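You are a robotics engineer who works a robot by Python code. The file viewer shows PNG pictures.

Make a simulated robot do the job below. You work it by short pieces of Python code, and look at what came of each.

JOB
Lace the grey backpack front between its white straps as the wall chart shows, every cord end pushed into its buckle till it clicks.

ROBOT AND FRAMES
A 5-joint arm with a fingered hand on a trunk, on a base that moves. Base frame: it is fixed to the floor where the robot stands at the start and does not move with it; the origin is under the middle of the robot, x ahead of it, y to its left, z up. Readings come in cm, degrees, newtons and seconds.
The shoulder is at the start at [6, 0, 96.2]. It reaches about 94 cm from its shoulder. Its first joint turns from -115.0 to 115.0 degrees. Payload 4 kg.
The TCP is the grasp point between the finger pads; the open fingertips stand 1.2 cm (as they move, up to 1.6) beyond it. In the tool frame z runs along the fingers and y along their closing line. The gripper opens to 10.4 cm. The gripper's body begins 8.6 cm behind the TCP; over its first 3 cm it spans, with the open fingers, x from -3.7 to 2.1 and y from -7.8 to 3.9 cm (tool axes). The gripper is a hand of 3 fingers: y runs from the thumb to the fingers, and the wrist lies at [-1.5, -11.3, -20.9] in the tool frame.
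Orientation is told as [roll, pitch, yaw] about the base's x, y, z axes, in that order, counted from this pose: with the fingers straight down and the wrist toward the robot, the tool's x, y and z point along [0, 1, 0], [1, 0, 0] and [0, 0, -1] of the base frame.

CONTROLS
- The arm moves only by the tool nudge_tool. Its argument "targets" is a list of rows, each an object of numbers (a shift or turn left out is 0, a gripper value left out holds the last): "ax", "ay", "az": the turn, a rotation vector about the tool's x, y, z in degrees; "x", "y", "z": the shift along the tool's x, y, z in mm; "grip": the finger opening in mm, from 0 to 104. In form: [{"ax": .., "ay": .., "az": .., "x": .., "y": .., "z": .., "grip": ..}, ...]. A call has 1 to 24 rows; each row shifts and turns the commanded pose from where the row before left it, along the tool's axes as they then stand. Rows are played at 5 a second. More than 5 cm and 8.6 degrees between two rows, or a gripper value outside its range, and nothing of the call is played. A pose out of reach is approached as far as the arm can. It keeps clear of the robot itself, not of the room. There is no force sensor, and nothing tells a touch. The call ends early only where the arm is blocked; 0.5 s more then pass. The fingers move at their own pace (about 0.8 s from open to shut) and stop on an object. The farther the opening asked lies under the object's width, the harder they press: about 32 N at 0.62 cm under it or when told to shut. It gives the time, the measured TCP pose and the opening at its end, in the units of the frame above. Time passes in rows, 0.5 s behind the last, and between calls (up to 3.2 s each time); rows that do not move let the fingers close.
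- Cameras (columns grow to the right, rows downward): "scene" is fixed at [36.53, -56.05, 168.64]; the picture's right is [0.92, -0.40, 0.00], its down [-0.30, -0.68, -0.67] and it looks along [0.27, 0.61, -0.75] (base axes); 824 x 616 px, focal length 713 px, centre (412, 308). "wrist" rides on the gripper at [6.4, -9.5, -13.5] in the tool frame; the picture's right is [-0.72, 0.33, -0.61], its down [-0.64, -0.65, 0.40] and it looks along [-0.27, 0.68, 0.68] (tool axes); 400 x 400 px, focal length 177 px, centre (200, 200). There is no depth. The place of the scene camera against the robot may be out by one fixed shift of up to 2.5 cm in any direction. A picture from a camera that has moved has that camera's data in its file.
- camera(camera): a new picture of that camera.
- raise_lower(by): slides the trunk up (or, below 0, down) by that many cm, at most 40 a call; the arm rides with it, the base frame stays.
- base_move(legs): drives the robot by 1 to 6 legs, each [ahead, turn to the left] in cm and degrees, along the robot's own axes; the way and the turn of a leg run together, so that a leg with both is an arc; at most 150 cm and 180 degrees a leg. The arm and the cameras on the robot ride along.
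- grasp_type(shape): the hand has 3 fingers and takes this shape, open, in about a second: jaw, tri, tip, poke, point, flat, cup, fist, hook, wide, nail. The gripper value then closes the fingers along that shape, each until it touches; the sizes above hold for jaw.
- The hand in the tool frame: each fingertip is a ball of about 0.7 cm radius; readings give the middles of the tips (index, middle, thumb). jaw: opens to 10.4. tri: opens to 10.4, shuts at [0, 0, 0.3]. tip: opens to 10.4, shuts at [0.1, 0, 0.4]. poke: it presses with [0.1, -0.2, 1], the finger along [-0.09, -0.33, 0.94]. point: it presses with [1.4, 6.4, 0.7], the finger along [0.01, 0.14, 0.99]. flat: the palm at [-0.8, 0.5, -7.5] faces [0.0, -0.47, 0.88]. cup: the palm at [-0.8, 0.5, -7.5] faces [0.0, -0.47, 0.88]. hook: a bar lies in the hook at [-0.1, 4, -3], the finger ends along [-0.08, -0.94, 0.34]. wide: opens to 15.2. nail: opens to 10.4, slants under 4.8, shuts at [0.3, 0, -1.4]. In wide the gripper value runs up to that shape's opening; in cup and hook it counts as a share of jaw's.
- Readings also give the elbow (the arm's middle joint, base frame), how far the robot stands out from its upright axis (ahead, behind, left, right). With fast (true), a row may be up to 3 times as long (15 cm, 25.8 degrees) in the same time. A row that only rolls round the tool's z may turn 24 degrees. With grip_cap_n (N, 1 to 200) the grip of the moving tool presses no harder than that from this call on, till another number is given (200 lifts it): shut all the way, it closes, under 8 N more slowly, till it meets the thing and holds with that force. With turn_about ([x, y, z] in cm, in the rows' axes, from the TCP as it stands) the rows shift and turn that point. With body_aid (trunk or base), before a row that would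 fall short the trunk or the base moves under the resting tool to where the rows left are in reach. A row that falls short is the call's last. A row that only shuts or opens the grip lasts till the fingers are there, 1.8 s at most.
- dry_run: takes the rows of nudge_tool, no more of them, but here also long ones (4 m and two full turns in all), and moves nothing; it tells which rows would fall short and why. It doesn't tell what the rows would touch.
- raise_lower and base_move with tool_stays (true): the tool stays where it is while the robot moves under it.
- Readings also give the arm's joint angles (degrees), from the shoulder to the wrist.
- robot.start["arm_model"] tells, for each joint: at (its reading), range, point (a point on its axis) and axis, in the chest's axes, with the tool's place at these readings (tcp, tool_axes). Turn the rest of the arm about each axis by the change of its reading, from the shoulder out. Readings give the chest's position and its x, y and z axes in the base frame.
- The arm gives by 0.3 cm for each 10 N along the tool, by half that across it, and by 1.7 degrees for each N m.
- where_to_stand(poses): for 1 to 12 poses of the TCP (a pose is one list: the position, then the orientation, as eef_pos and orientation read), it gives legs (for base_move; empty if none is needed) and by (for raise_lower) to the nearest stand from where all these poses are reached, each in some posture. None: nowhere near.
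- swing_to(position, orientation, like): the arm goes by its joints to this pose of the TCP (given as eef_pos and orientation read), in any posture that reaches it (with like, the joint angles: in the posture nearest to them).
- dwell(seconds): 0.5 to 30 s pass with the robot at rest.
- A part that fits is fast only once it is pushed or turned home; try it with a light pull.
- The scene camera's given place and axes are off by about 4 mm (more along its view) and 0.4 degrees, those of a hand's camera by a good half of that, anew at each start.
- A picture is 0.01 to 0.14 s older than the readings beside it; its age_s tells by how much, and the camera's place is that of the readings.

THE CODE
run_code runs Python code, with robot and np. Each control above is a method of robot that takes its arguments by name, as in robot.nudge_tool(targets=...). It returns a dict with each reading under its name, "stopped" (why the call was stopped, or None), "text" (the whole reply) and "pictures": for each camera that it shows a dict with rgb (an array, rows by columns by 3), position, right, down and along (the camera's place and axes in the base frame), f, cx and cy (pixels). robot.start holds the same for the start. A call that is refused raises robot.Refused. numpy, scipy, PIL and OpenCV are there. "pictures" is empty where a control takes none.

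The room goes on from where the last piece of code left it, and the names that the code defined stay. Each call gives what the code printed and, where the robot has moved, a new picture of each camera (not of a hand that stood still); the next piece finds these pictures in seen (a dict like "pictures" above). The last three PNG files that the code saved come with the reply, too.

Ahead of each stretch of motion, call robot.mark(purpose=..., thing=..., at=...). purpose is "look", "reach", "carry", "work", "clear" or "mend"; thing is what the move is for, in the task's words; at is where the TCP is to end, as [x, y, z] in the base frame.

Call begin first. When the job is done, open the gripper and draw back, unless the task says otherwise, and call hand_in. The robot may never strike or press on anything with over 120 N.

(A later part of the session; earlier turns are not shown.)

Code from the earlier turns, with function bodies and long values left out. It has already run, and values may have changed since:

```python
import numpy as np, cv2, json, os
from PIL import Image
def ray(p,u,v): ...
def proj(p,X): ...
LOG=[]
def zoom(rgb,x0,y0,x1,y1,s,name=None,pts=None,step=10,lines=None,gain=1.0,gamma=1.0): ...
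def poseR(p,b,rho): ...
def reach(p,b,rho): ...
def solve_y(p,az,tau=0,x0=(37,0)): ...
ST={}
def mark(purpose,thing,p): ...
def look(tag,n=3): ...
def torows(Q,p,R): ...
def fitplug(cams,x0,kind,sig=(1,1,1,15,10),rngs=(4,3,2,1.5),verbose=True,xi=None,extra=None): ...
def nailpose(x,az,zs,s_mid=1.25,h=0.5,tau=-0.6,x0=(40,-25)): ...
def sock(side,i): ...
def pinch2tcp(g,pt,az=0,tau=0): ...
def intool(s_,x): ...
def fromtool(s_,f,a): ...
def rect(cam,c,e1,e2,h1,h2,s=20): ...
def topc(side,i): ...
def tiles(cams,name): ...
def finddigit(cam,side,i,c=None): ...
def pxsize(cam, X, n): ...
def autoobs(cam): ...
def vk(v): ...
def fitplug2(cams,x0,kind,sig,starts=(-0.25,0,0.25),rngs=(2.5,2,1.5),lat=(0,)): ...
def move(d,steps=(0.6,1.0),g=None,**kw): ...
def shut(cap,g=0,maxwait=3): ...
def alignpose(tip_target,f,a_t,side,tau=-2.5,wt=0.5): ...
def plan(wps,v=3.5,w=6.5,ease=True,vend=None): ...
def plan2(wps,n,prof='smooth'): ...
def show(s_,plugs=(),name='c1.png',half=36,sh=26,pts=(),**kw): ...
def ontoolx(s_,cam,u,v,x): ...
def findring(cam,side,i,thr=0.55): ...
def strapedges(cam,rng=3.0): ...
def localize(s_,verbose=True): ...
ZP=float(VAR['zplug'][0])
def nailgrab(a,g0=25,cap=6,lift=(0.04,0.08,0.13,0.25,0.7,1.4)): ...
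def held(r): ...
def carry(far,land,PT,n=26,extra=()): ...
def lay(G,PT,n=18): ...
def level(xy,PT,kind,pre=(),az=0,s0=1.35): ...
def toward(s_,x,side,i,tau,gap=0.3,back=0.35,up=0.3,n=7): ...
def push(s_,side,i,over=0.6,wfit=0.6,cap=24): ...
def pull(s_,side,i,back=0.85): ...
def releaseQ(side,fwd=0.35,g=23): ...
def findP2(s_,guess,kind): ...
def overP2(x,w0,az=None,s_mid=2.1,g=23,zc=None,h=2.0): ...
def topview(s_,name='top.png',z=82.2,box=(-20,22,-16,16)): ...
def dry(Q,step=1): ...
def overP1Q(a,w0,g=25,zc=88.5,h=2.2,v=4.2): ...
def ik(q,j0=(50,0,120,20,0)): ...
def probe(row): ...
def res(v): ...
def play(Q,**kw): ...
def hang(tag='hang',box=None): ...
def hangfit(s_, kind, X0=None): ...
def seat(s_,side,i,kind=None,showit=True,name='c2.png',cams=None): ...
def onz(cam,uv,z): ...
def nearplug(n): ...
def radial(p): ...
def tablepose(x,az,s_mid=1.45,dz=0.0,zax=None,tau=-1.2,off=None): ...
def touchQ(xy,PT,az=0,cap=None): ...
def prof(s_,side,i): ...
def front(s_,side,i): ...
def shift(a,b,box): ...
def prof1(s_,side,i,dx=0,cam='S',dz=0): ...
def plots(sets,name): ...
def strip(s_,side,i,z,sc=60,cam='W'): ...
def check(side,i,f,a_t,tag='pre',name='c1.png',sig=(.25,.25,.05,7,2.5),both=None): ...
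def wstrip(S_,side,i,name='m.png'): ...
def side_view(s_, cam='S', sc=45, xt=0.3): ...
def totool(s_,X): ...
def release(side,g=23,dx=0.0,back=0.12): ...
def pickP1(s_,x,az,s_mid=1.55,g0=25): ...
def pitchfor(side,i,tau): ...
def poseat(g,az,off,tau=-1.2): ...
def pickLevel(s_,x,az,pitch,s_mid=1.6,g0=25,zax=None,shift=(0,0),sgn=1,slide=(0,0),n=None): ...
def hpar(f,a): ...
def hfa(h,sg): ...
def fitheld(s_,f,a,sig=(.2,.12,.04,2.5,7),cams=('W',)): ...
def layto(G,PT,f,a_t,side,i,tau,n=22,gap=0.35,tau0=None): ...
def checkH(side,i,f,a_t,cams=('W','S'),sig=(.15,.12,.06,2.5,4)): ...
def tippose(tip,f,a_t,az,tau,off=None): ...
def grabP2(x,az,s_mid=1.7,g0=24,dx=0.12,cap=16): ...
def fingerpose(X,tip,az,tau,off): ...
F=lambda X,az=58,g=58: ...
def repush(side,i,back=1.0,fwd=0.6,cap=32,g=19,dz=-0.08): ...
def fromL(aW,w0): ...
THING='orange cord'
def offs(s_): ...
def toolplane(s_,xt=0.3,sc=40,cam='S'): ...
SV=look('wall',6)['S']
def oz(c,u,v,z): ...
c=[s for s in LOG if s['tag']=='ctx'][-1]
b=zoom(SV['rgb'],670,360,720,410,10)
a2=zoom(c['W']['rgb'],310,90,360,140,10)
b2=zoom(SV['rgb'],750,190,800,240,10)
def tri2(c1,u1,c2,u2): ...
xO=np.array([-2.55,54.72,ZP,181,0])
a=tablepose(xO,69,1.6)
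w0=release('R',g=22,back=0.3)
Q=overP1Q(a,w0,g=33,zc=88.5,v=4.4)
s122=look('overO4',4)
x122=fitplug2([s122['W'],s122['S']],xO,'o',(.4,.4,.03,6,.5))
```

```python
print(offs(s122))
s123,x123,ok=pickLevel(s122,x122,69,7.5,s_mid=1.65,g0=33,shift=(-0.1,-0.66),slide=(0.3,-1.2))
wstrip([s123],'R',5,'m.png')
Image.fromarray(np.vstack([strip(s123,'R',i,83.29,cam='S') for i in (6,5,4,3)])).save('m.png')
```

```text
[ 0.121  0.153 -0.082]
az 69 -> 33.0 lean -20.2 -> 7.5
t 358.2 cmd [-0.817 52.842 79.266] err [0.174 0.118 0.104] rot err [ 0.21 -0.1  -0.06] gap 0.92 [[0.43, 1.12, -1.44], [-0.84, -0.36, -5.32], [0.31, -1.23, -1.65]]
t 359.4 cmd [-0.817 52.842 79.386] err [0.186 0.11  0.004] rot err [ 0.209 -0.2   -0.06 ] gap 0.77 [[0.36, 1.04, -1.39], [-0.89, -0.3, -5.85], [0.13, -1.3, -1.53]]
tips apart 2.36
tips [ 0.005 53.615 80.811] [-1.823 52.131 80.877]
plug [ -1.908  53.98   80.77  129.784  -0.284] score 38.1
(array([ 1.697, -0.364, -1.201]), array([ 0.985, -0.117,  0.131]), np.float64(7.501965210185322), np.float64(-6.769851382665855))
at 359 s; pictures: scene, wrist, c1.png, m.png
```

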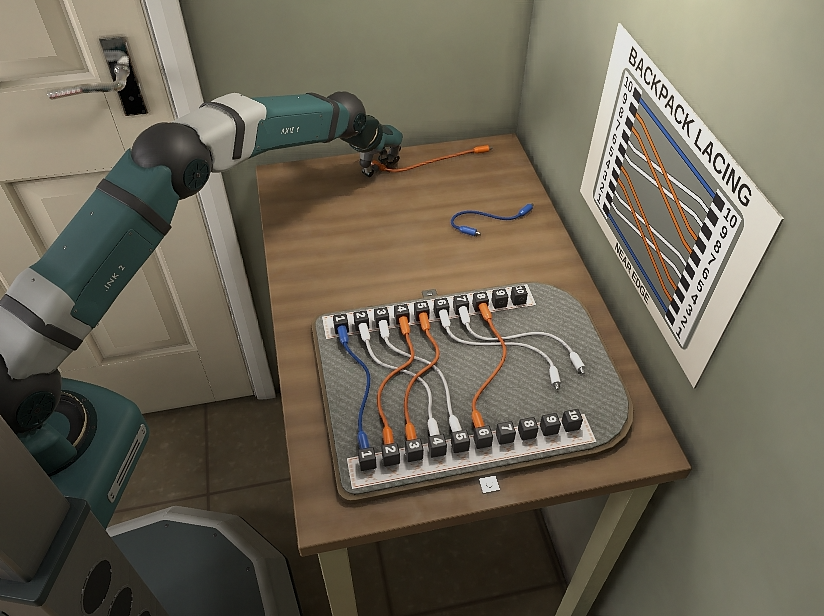

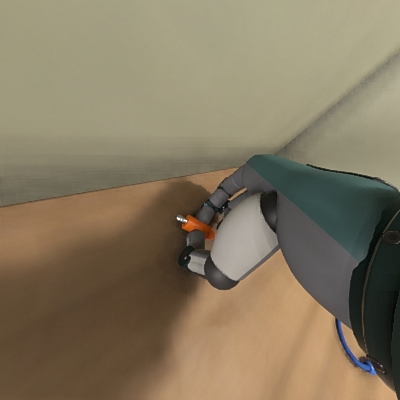

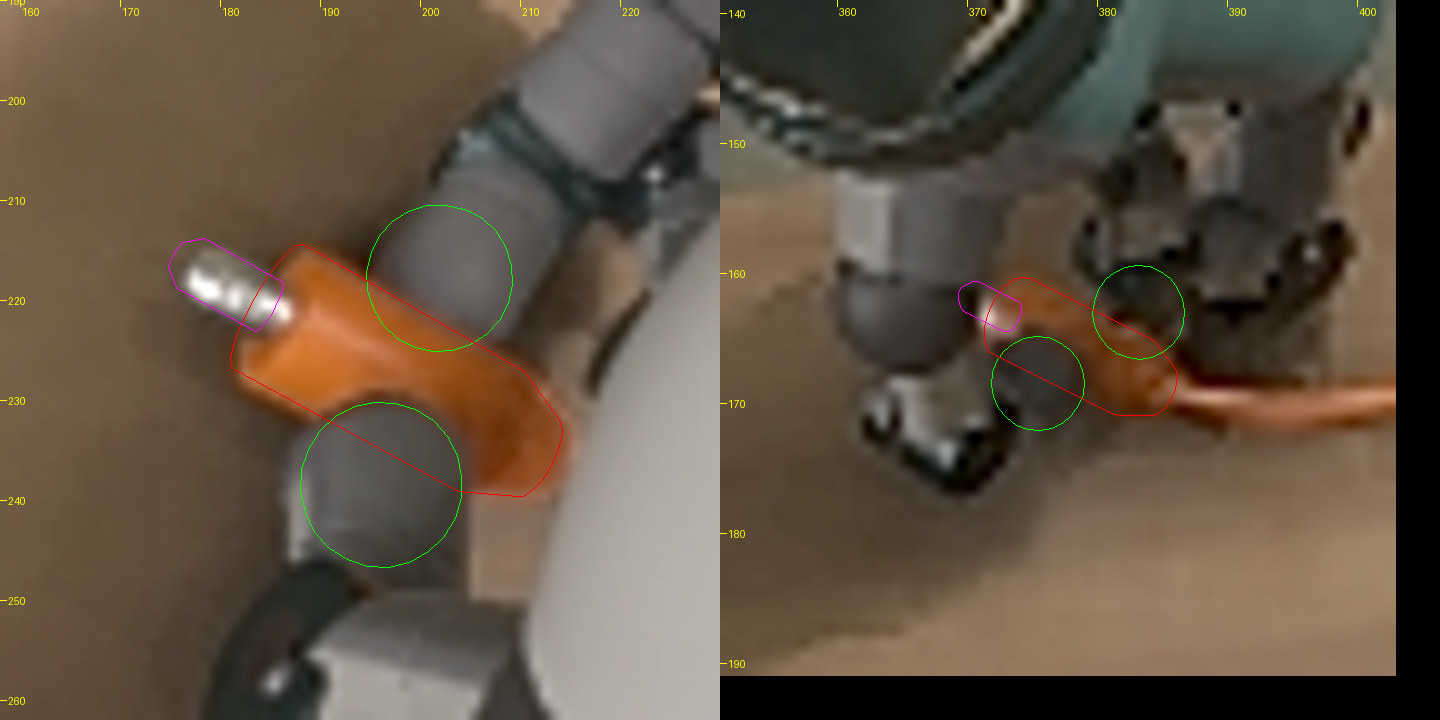

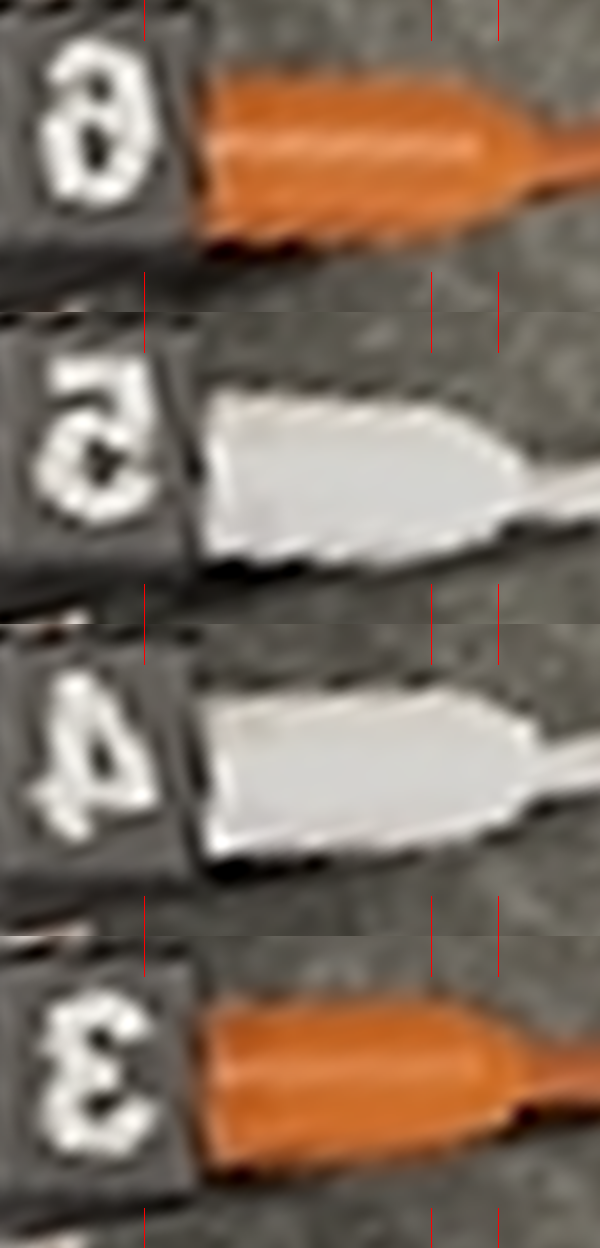

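```python
PT=np.array([0.27,-0.2,-1.45]); p=ST['p']; b,rho=ST['b'],ST['rho']; print(b,rho,reach(p,b,rho))
end=pinch2tcp([8.6,-7.2,106.5],PT); print(np.round(end,1))
wps=[[p[0],p[1]-0.1,p[2]+1.5,b,rho,0],[0.3,51.6,88,b+3,rho-1,0],[1.2,48.5,98,b+7,rho-3,0],[2.0,43,105.5,b+8,rho-5,0],[3.5,30,108.3,b+4,rho-8,0],[6.5,10,108,39,-4,0],[8.3,-3,106.6,*end[3:],0],end+[0]]
Q=plan2(wps,24,'cos')
for q in Q: print(np.round(q[:5],1),round(reach(q[:3],q[3],q[4]),1),np.round(ik(q),0))
dry(Q)
```

```text
38.827515739653855 12.015895375179621 64.49528497490391
[  8.8  -7.6 105.1  37.3  -8.8]
[-0.8 52.8 79.7 38.8 12. ] 64.5 [26. 57. 57. 27. 12.]
[-0.8 52.8 80.6 38.8 12. ] 64.5 [26. 57. 57. 27. 12.]
[-0.8 52.6 82.  39.  12. ] 64.5 [26. 55. 57. 29. 12.]
[-0.5 52.4 84.  39.7 11.7] 64.5 [26. 54. 57. 29. 12.]
[ 0.  51.9 86.4 41.  11.3] 64.4 [27. 52. 58. 30. 11.]
[ 0.4 51.3 89.3 42.4 10.8] 64.3 [27. 49. 58. 31. 11.]
[ 0.7 50.5 92.6 43.9 10.2] 64.1 [28. 46. 59. 31. 10.]
[ 1.  49.2 96.2 45.4  9.4] 64.0 [29. 43. 59. 33.  9.]
[  1.4  47.5 100.   46.2   8.6] 64.1 [30. 39. 59. 36.  9.]
[  1.7  45.1 103.7  46.7   7.7] 64.2 [32. 36. 59. 39.  8.]
[  2.2  41.3 106.2  46.6   6.6] 63.6 [34. 32. 61. 40.  7.]
[  2.7  36.7 107.5  45.2   5.6] 62.9 [38. 29. 64. 43.  6.]
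[  3.3  32.  108.2  43.4   4.5] 62.3 [41. 26. 66. 45.  5.]
[  3.9  27.2 108.3  42.2   3.1] 61.5 [45. 24. 69. 45.  3.]
[  4.6  22.4 108.3  41.2   1.3] 60.9 [49. 22. 71. 46.  1.]
[  5.3  17.8 108.2  40.3  -0.7] 60.6 [53. 21. 72. 47. -1.]
[  6.   13.4 108.1  39.5  -2.6] 60.5 [57. 21. 72. 48. -3.]
[  6.6   9.3 108.   38.9  -4.3] 60.6 [61. 21. 72. 48. -4.]
[  7.1   5.5 107.7  38.3  -6. ] 60.9 [64. 22. 71. 49. -6.]
[  7.6   2.2 107.4  37.7  -7.6] 61.1 [67. 23. 70. 50. -8.]
[  8.   -0.8 107.   37.4  -8.5] 61.4 [70. 23. 69. 50. -9.]
[  8.3  -3.3 106.6  37.3  -8.8] 61.5 [72. 24. 69. 50. -9.]
[  8.5  -5.2 106.   37.3  -8.8] 61.5 [73. 25. 69. 49. -9.]
[  8.7  -6.5 105.5  37.3  -8.8] 61.5 [75. 25. 69. 49. -9.]
[  8.8  -7.3 105.2  37.3  -8.8] 61.4 [75. 26. 69. 48. -9.]
[  8.8  -7.6 105.1  37.3  -8.8] 61.4 [76. 26. 69. 48. -9.]
every row is in reach
fingertips at the last pose, as now bent (base frame): [[76.2, -8.4, 106.4], [74.8, -9.0, 110.9], [73.9, -8.2, 106.5]]
at 359 s; pictures: scene, wrist
```

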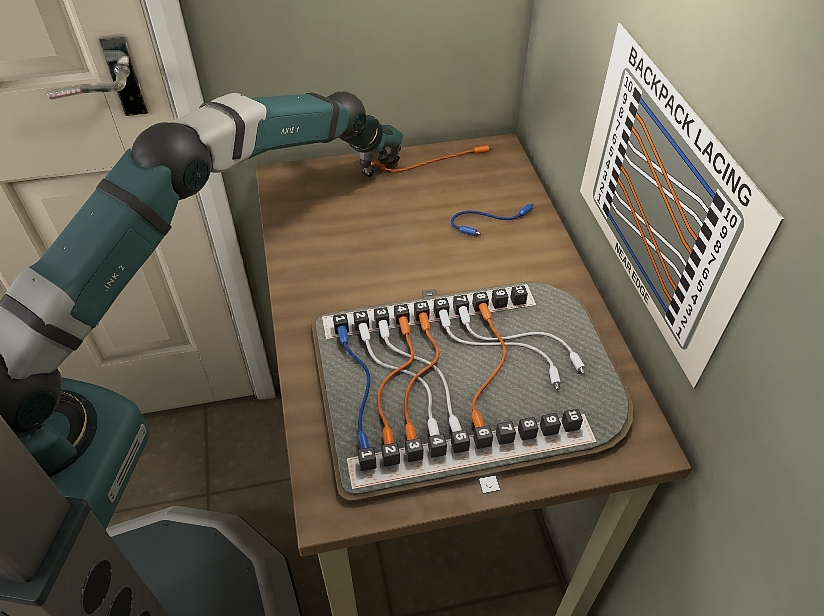

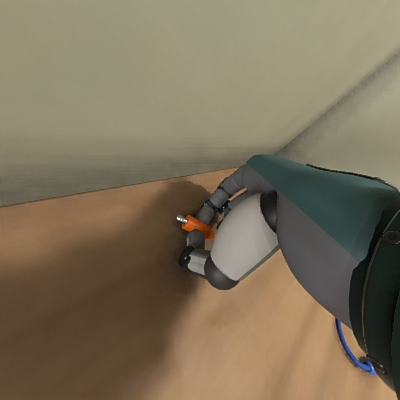

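```python
def plan3(wps,n,r0=0.25,r1=0.3):
    Q=plan(wps,v=0.25,w=0.5,ease=False); Q=np.r_[[np.r_[ST['p'],ST['b'],ST['rho'],Q[0,5]]],Q]
    t=np.linspace(0,1,1001); v=np.sin(np.pi/2*np.clip(t/r0,0,1))*np.sin(np.pi/2*np.clip((1-t)/r1,0,1)); S_=np.cumsum(v); S_/=S_[-1]
    s=np.interp(np.arange(1,n+1)/n,t,S_)
    out=np.stack([np.interp(s*(len(Q)-1),np.arange(len(Q)),Q[:,k]) for k in range(6)],1); out[:,5]=Q[np.round(s*(len(Q)-1)).astype(int),5]
    rows,_,_=torows(out,ST['p'],ST['R'])
    m=max(np.linalg.norm([r.get(k,0) for k in 'xyz']) for r in rows); a=max(np.linalg.norm([r.get(k,0) for k in('ax','ay','az')]) for r in rows); print('max step',round(m,1),round(a,1))
    assert m<49.5 and a<8.5
    return out
wps=[[p[0]+0.1,p[1]-0.1,p[2]+1.5,b,rho,0],[1.8,52.2,88,b+2,rho-1,0],[5,51,97,b+6,rho-3,0],[6.5,47,104.3,b+8,rho-5,0],[6.6,39,107.6,b+6,rho-7,0],[6.6,27,108.3,b+3,rho-9,0],[7.2,10,108,39,-4,0],[8.3,-3,106.6,*end[3:],0],end+[0]]
Q=plan3(wps,24,0.3,0.36); print(max(reach(q[:3],q[3],q[4]) for q in Q), min(ik(q)[2] for q in Q)); dry(Q)
mark('carry','orange cord',end)
r=play(Q,grip_cap_n=11); held(r)
```

```text
max step 45.6 3.0
69.03869019379312 29.299157529133073
every row is in reach
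fingertips at the last pose, as now bent (base frame): [[76.2, -8.5, 106.4], [74.7, -9.0, 110.9], [73.9, -8.2, 106.5]]
t 364.6 cmd [  8.8    -7.603 105.081] err [0.128 0.051 0.009] rot err [ 0.005 -0.006  0.051] gap 0.6 [[0.43, 0.87, -1.43], [-0.8, -0.21, -5.6], [0.27, -1.38, -1.48]]
tips apart 2.26
at 365 s; pictures: scene, wrist
```

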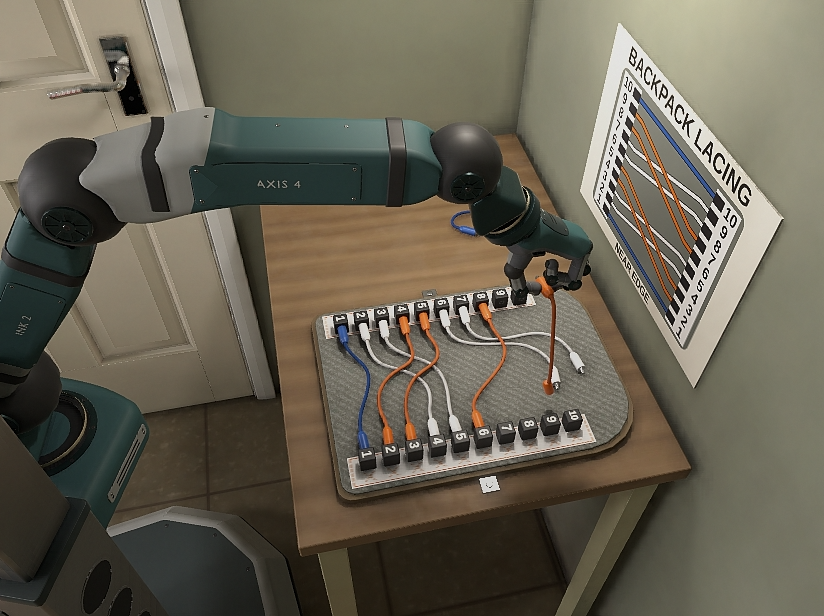

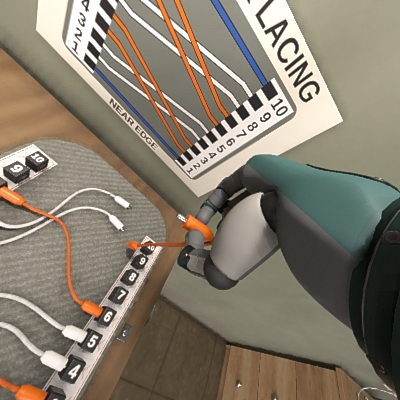

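```python
s124=hang(); c=hangfit(s124,'o')
f0,a0,_,_=intool(s123,x123)
f,a_t=hfa(np.array([1.35,-0.24,-1.3,-5,5]),1)
x124=fitheld(s124,f,a_t); show(s124,[x124])
```

```text
loc 8 42 shift [ 0.008 -0.022  0.041] true-cmd [0.044 0.031 0.039] res 0.04 edge -0.17
pinch [  8.588  -7.088 106.537] [364.6, 364.6, 364.6]
hanging plug centre [ 9.188 -9.788 86.637] rel. pinch [  0.6  -2.7 -19.9] tip z 84.39 touch at pinch z 103.91
held [ 1.35 -0.24 -1.3  -5.    5.  ] -> [ 1.28  -0.162 -1.31  -4.866  0.298] score 39.6
at 367 s; pictures: m.png, c1.png
```

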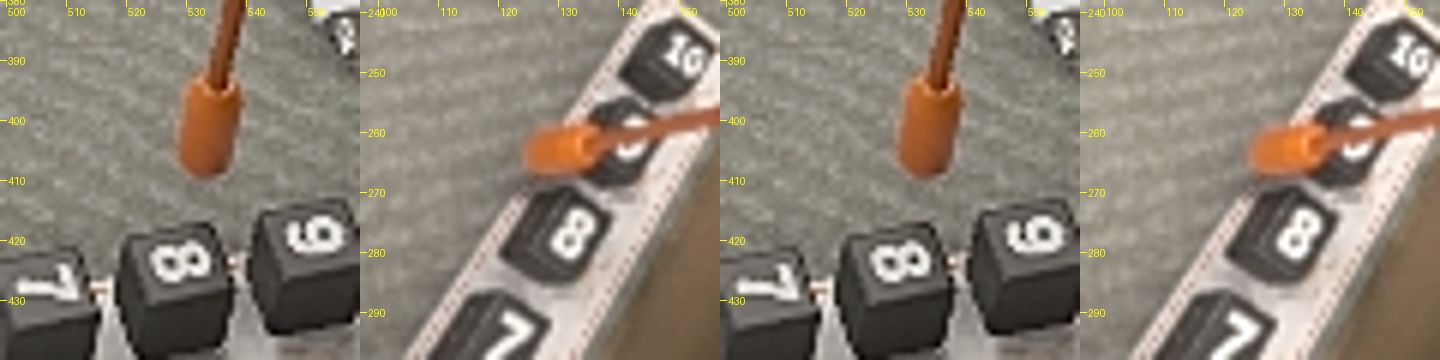

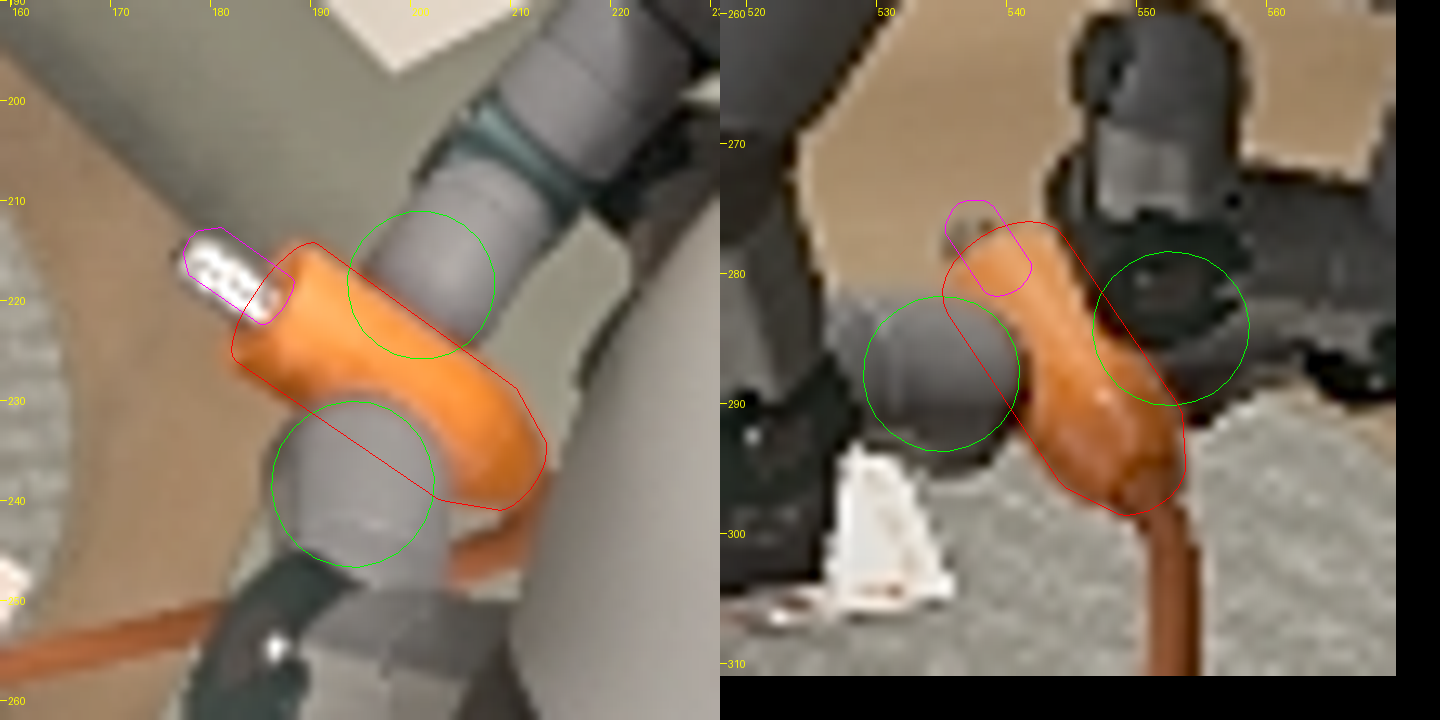

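```python
OFF=np.array([0.11,0.02,-0.11])
f,a_t=hfa(np.array([1.28,-0.2,-1.32,-4.9,3]),1)
G=[(8.2,-6.4,105.1),(8.1,-4.9,103.9),(8.1,-2.8,102.6),(8.9,0,98.8),(11.2,2.6,93.9),(12.4,5.1,89.3),(11.7,6.7,86),(11.25,7.2,85)]
Q=layto(G,PT,f,a_t,'L',9,14,n=20); print(np.round(Q[-5:],1))
r=play(Q); s125=checkH('L',9,f,a_t); topview(s125)
```

```text
align: az 91.1 el 2.6 lean 4.3 tau 14.3
[[11.3  6.7 84.1 23.1 10.7  0. ]
 [11.1  7.2 83.  23.1 11.   0. ]
 [11.1  7.6 82.3 23.1 11.   0. ]
 [11.1  8.  82.  23.1 11.   0. ]
 [11.1  8.2 82.  23.1 11.   0. ]]
t 370.9 cmd [11.051  8.221 81.956] err [ 0.147  0.014 -0.116] rot err [-0.062 -0.077 -0.189] gap 0.64 [[0.43, 0.87, -1.43], [-0.8, -0.21, -5.6], [0.19, -1.33, -1.5]]
loc 7 34 shift [ 0.019 -0.068 -0.05 ] true-cmd [ 0.07  -0.021 -0.109] res 0.03 edge -0.02
held [ 1.28 -0.2  -1.32 -4.9   3.  ] -> [ 1.218 -0.214 -1.323 -4.661  1.653] score 41.2
held [ 1.28 -0.2  -1.32 -4.9   3.  ] -> [ 1.236 -0.266 -1.362 -4.043  2.036] score 58.7
tip-socket W [-0.034 -0.451  0.045] WS [-0.056 -0.432  0.077] rigid [-0.043 -0.387 -0.005]
at 371 s; pictures: scene, wrist, c1.png, top.png
```

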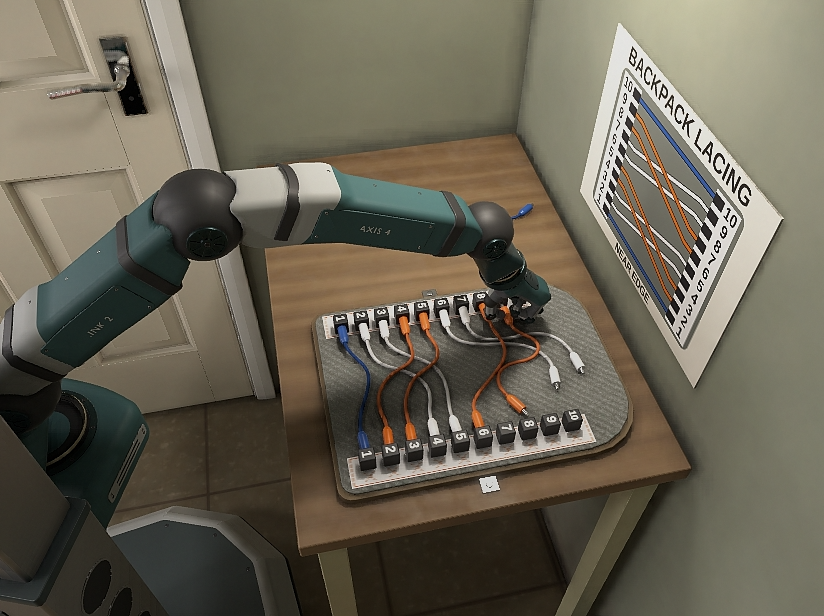

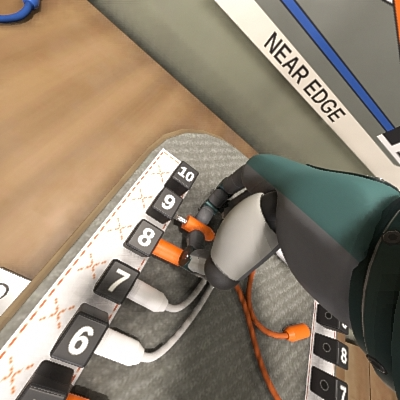

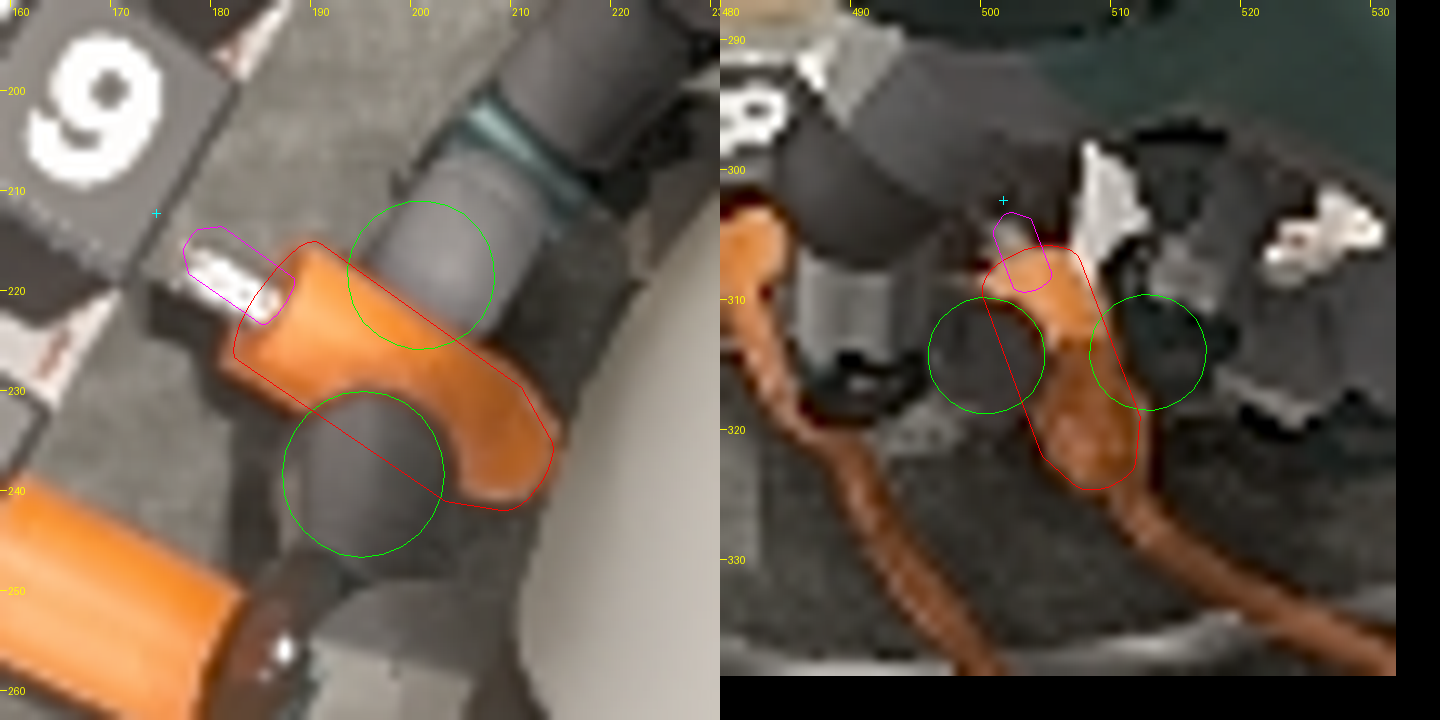

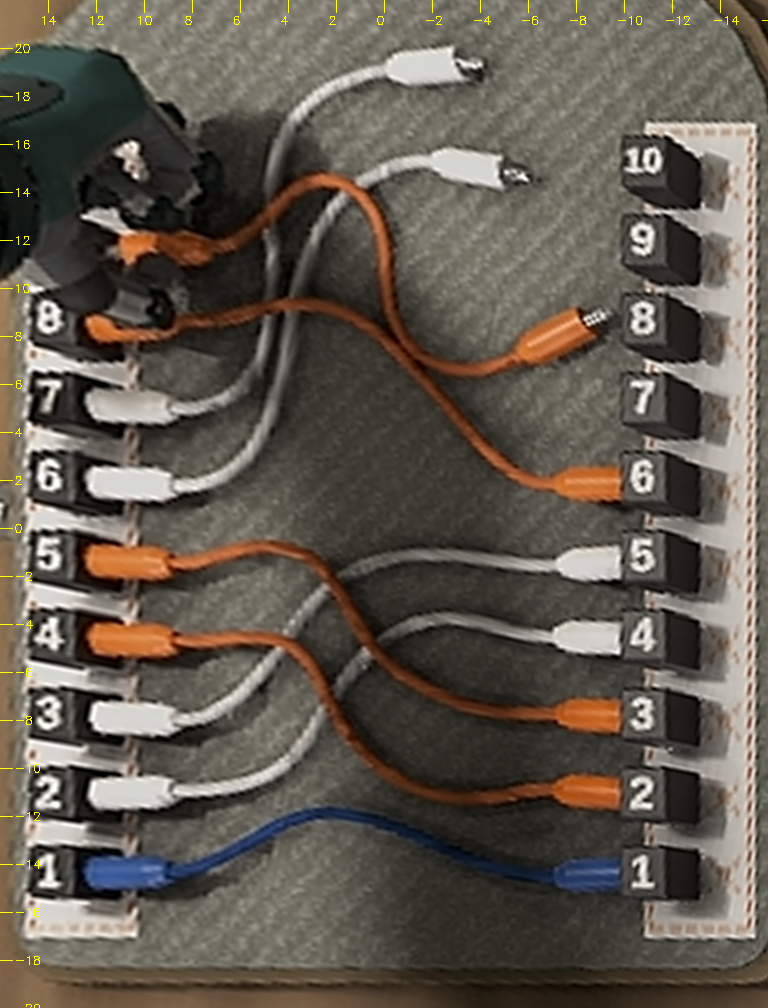

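```python
e=np.array([-0.10,-0.44,0.02]); s125['e']=(e,e); s125['x']=s125['xs'][0]
s126=push(s125,'L',9,over=0.55,cap=28); wstrip([s126],'L',9)
```

```text
t 372.8 cmd [11.151 10.111 81.936] err [ 0.042 -0.348  0.124] rot err [-0.004  0.194  0.302] gap 0.56 [[0.43, 0.87, -1.43], [-0.82, -0.18, -5.77], [-0.25, -1.09, -1.62]]
loc 7 32 shift [ 0.075 -0.116 -0.072] true-cmd [ 0.106 -0.355  0.005] res 0.07 edge -0.03
plug [11.424 10.468 83.336 94.159  2.955] score 54.0
PUSH proud 0.52 force 22.2 face-socket [ 0.153 -0.52   0.042]
at 373 s; pictures: scene, wrist, c2.png, m.png
```

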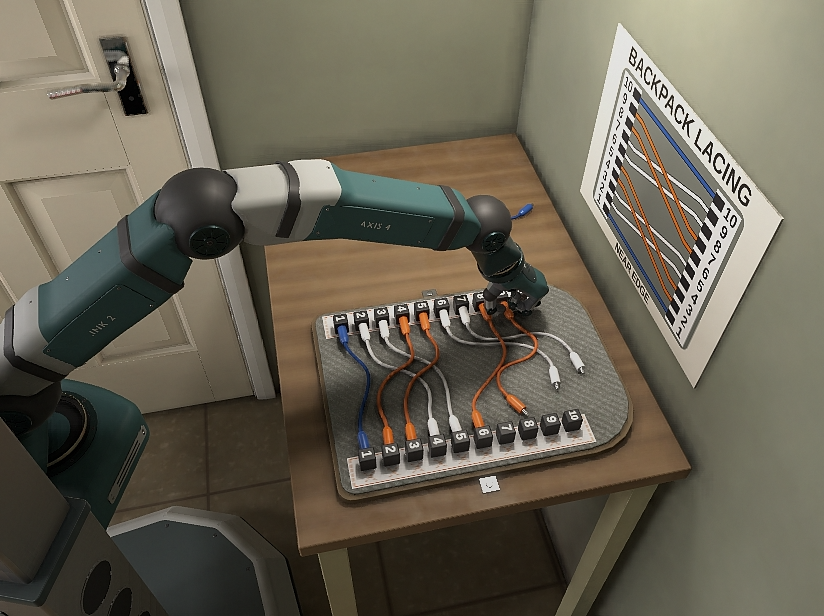

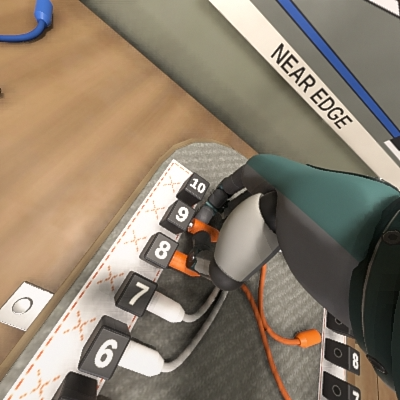

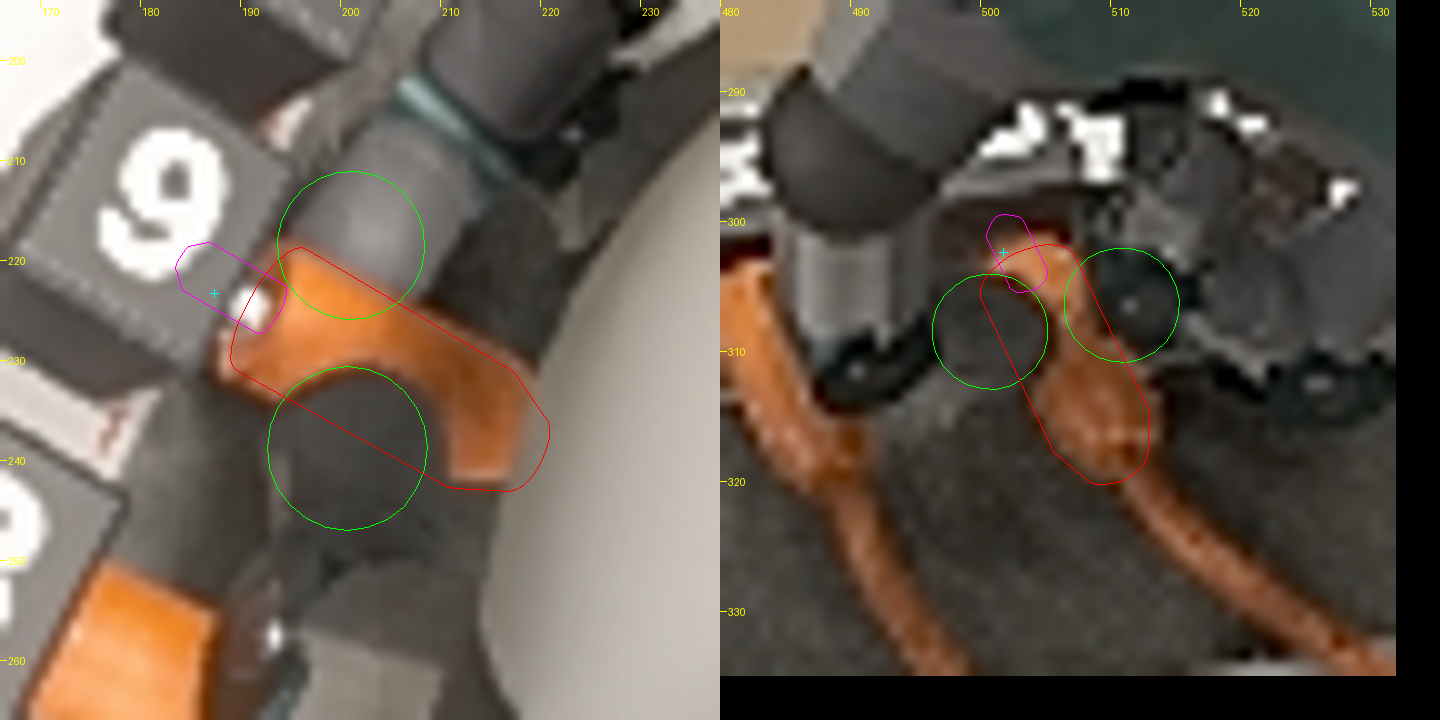

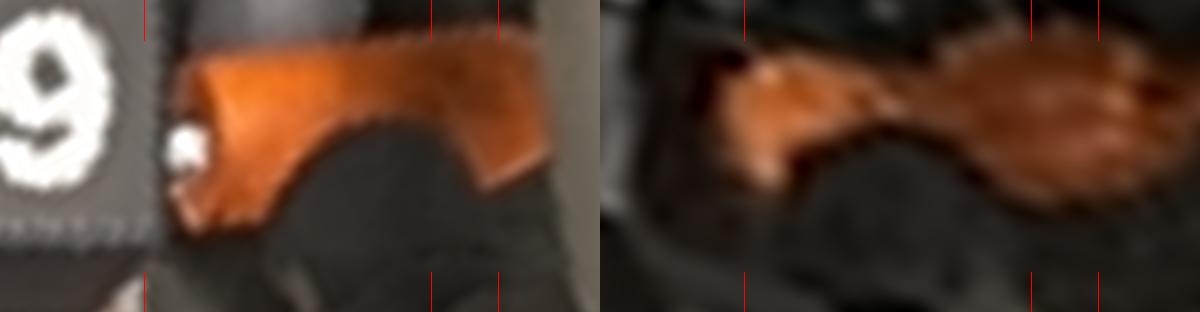

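```python
print(s126['T'],sock('L',9))
def repush2(side,i,back=1.45,fwd=0.95,cap=32,g=18,dx=-0.11,dz=-0.03,unload=0.3):
    sg=1 if side=='L' else -1; p=ST['p'].copy(); R=ST['R']; az=np.degrees(np.arctan2(R[1,1],R[0,1])); tau=-np.degrees(np.arcsin(R[2,1]))
    P_=lambda d,gg:[*(p+d),*solve_y(p+d,az,tau,(ST['b'],ST['rho'])),gg]
    B=np.array([dx,-sg*back,dz]); U=np.array([0,-sg*unload,0]); Fw=np.array([0,sg*fwd,0])
    mark('mend',THING+' end, %s buckle %d'%('left' if sg>0 else 'right',i),p+B+Fw)
    play([P_(U*0.7,g),P_(U,g),P_(U+(B-U)*0.55,g),P_(B,g),P_(B,0),P_(B,0),P_(B,0)],grip_cap_n=cap)
    s1_=look('regrip',3); localize(s1_); print(s1_['T'])
    return s1_
s127=repush2('L',9); wstrip([s127],'L',9)
x=fitplug2([s127['W'],s127['S']],[11.3,10.6,83.29,90,0],'o',(.15,.3,.15,4,4),starts=(-.3,0,.2)); show(s127,[x],pts=[sock('L',9)])
```

```text
[[12.476  9.975 83.146]
 [12.385  8.335 87.482]
 [10.567  9.402 83.75 ]] [11.271 10.987 83.294]
t 375.6 cmd [11.041  8.661 81.906] err [ 0.051  0.114 -0.006] rot err [-0.085  0.12   0.101] gap 0.45 [[0.37, 0.79, -1.31], [-0.81, -0.4, -5.53], [0.24, -1.27, -1.59]]
loc 7 35 shift [ 0.055  0.    -0.053] true-cmd [ 0.111  0.074 -0.057] res 0.07 edge -0.04
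[[12.259  8.932 82.951]
 [12.02   7.431 87.23 ]
 [10.322  8.898 83.716]]
plug [11.317 10.767 83.299 89.455  0.777] score 51.9
at 376 s; pictures: scene, wrist, m.png, c1.png
```

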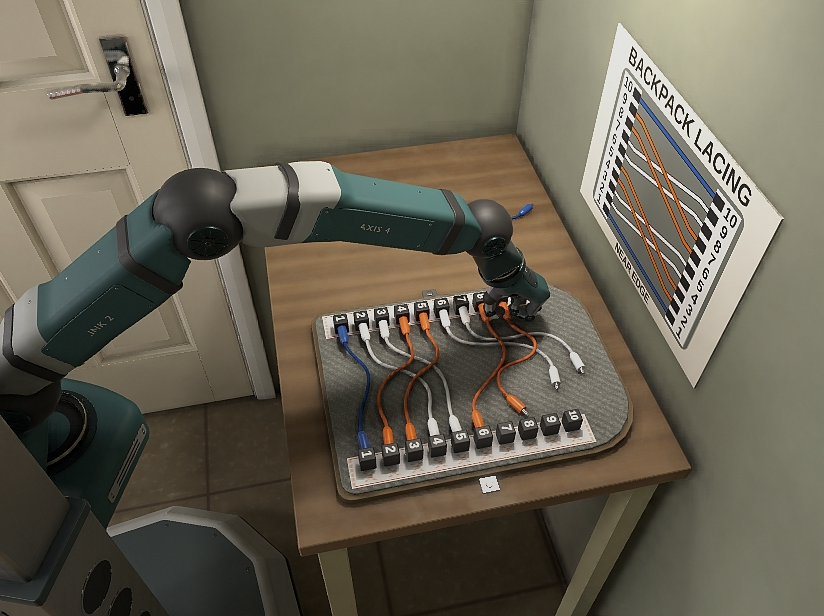

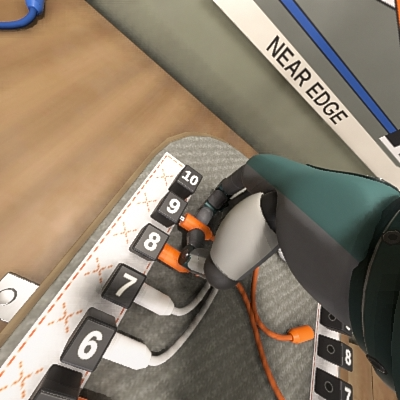

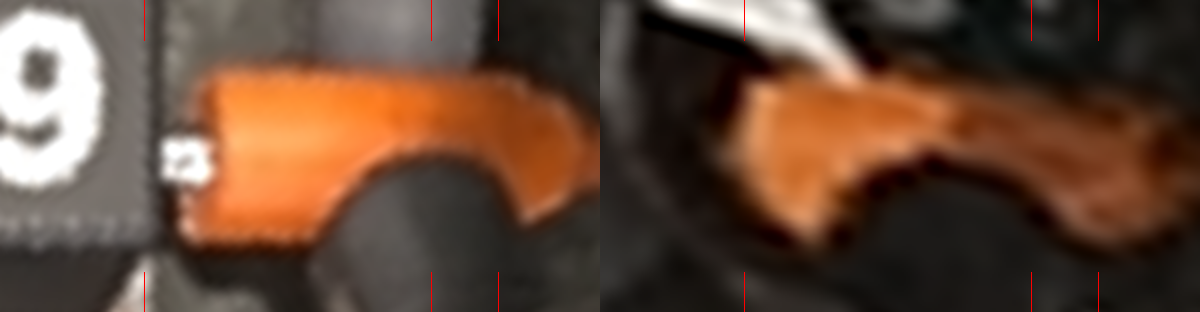

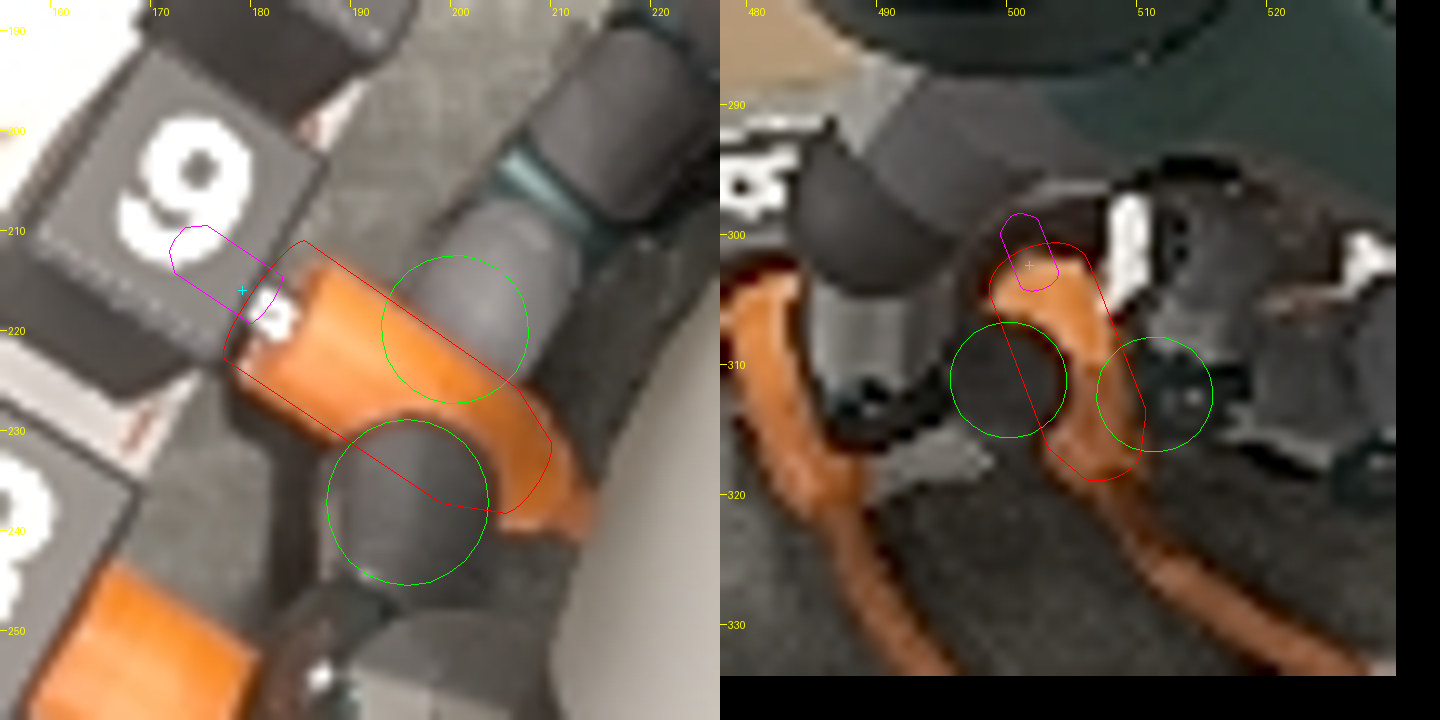

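```python
mark('work','orange cord end, left buckle 9',ST['p']+[0,1.08,0])
r=move([-0.03,1.08,-0.03],steps=(0.2,0.5,0.8,1,1))
s128=look('home2L9',4); localize(s128); wstrip([s128],'L',9); print(s128['T'])
```

```text
t 376.7 cmd [11.011  9.741 81.876] err [ 0.233 -0.345 -0.086] rot err [-0.004  0.235  0.302] gap 0.45 [[0.37, 0.79, -1.31], [-0.81, -0.33, -5.79], [0.16, -1.25, -1.54]]
loc 7 33 shift [-0.008 -0.09   0.009] true-cmd [ 0.118 -0.333 -0.006] res 0.07 edge 0.02
[[12.237  9.591 82.973]
 [12.123  8.024 87.473]
 [10.301  9.485 83.678]]
at 377 s; pictures: scene, wrist, m.png
```

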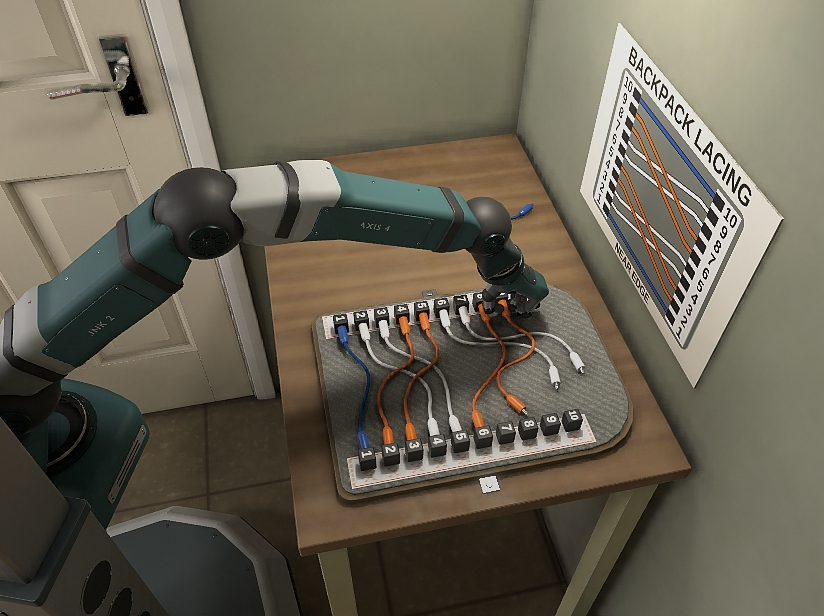

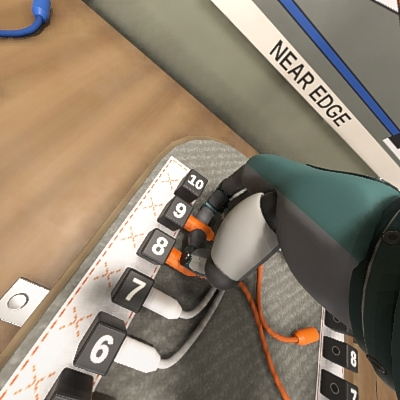

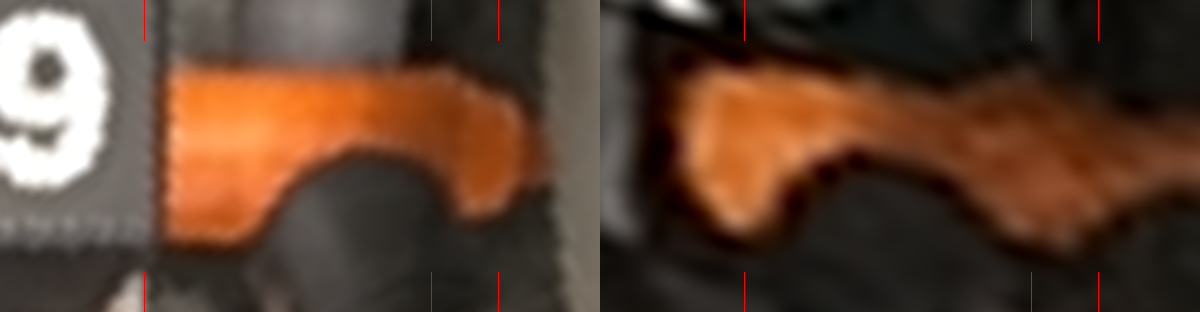

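```python
xP=findP2(s128,(8.5,-8.4,-61),'o')
w0=release('L',g=21,back=0.3)
s129,x129=overP2(xP,w0,az=10,s_mid=1.8,g=23)
wstrip([s129],'L',9); print(s129['T'])
```

```text
plug [  8.456  -8.305  82.385 -61.515   0.   ] score 37.3
t 377.8 cmd [11.011  9.441 81.876] err [0.199 0.183 0.174] rot err [0.118 0.073 0.067] gap 2.7 [[0.29, 1.86, -1.37], [-0.86, -0.42, -5.0], [0.23, -2.29, -1.53]]
pose [ 7.662 -7.284 81.029] b,rho 40.0 -20.4 lean -12.9 reach 51.9 misalign 18.5
t 380.3 cmd [ 7.662 -7.284 83.029] err [ 0.086  0.132 -0.049] rot err [-0.228 -0.063 -0.1  ] gap 2.34 [[0.34, 1.9, -1.33], [-0.84, -0.4, -4.68], [0.14, -2.04, -1.51]]
loc 4 9 shift [-0.011  0.004 -0.039] true-cmd [ 0.041  0.088 -0.074] res 0.04 edge 0.06
plug [  8.477  -8.609  82.393 -64.697  -0.057] score 57.9
[[ 9.436 -6.245 84.216]
 [ 7.163 -7.05  87.693]
 [ 5.58  -7.091 84.348]]
at 380 s; pictures: scene, wrist, c1.png, m.png
```

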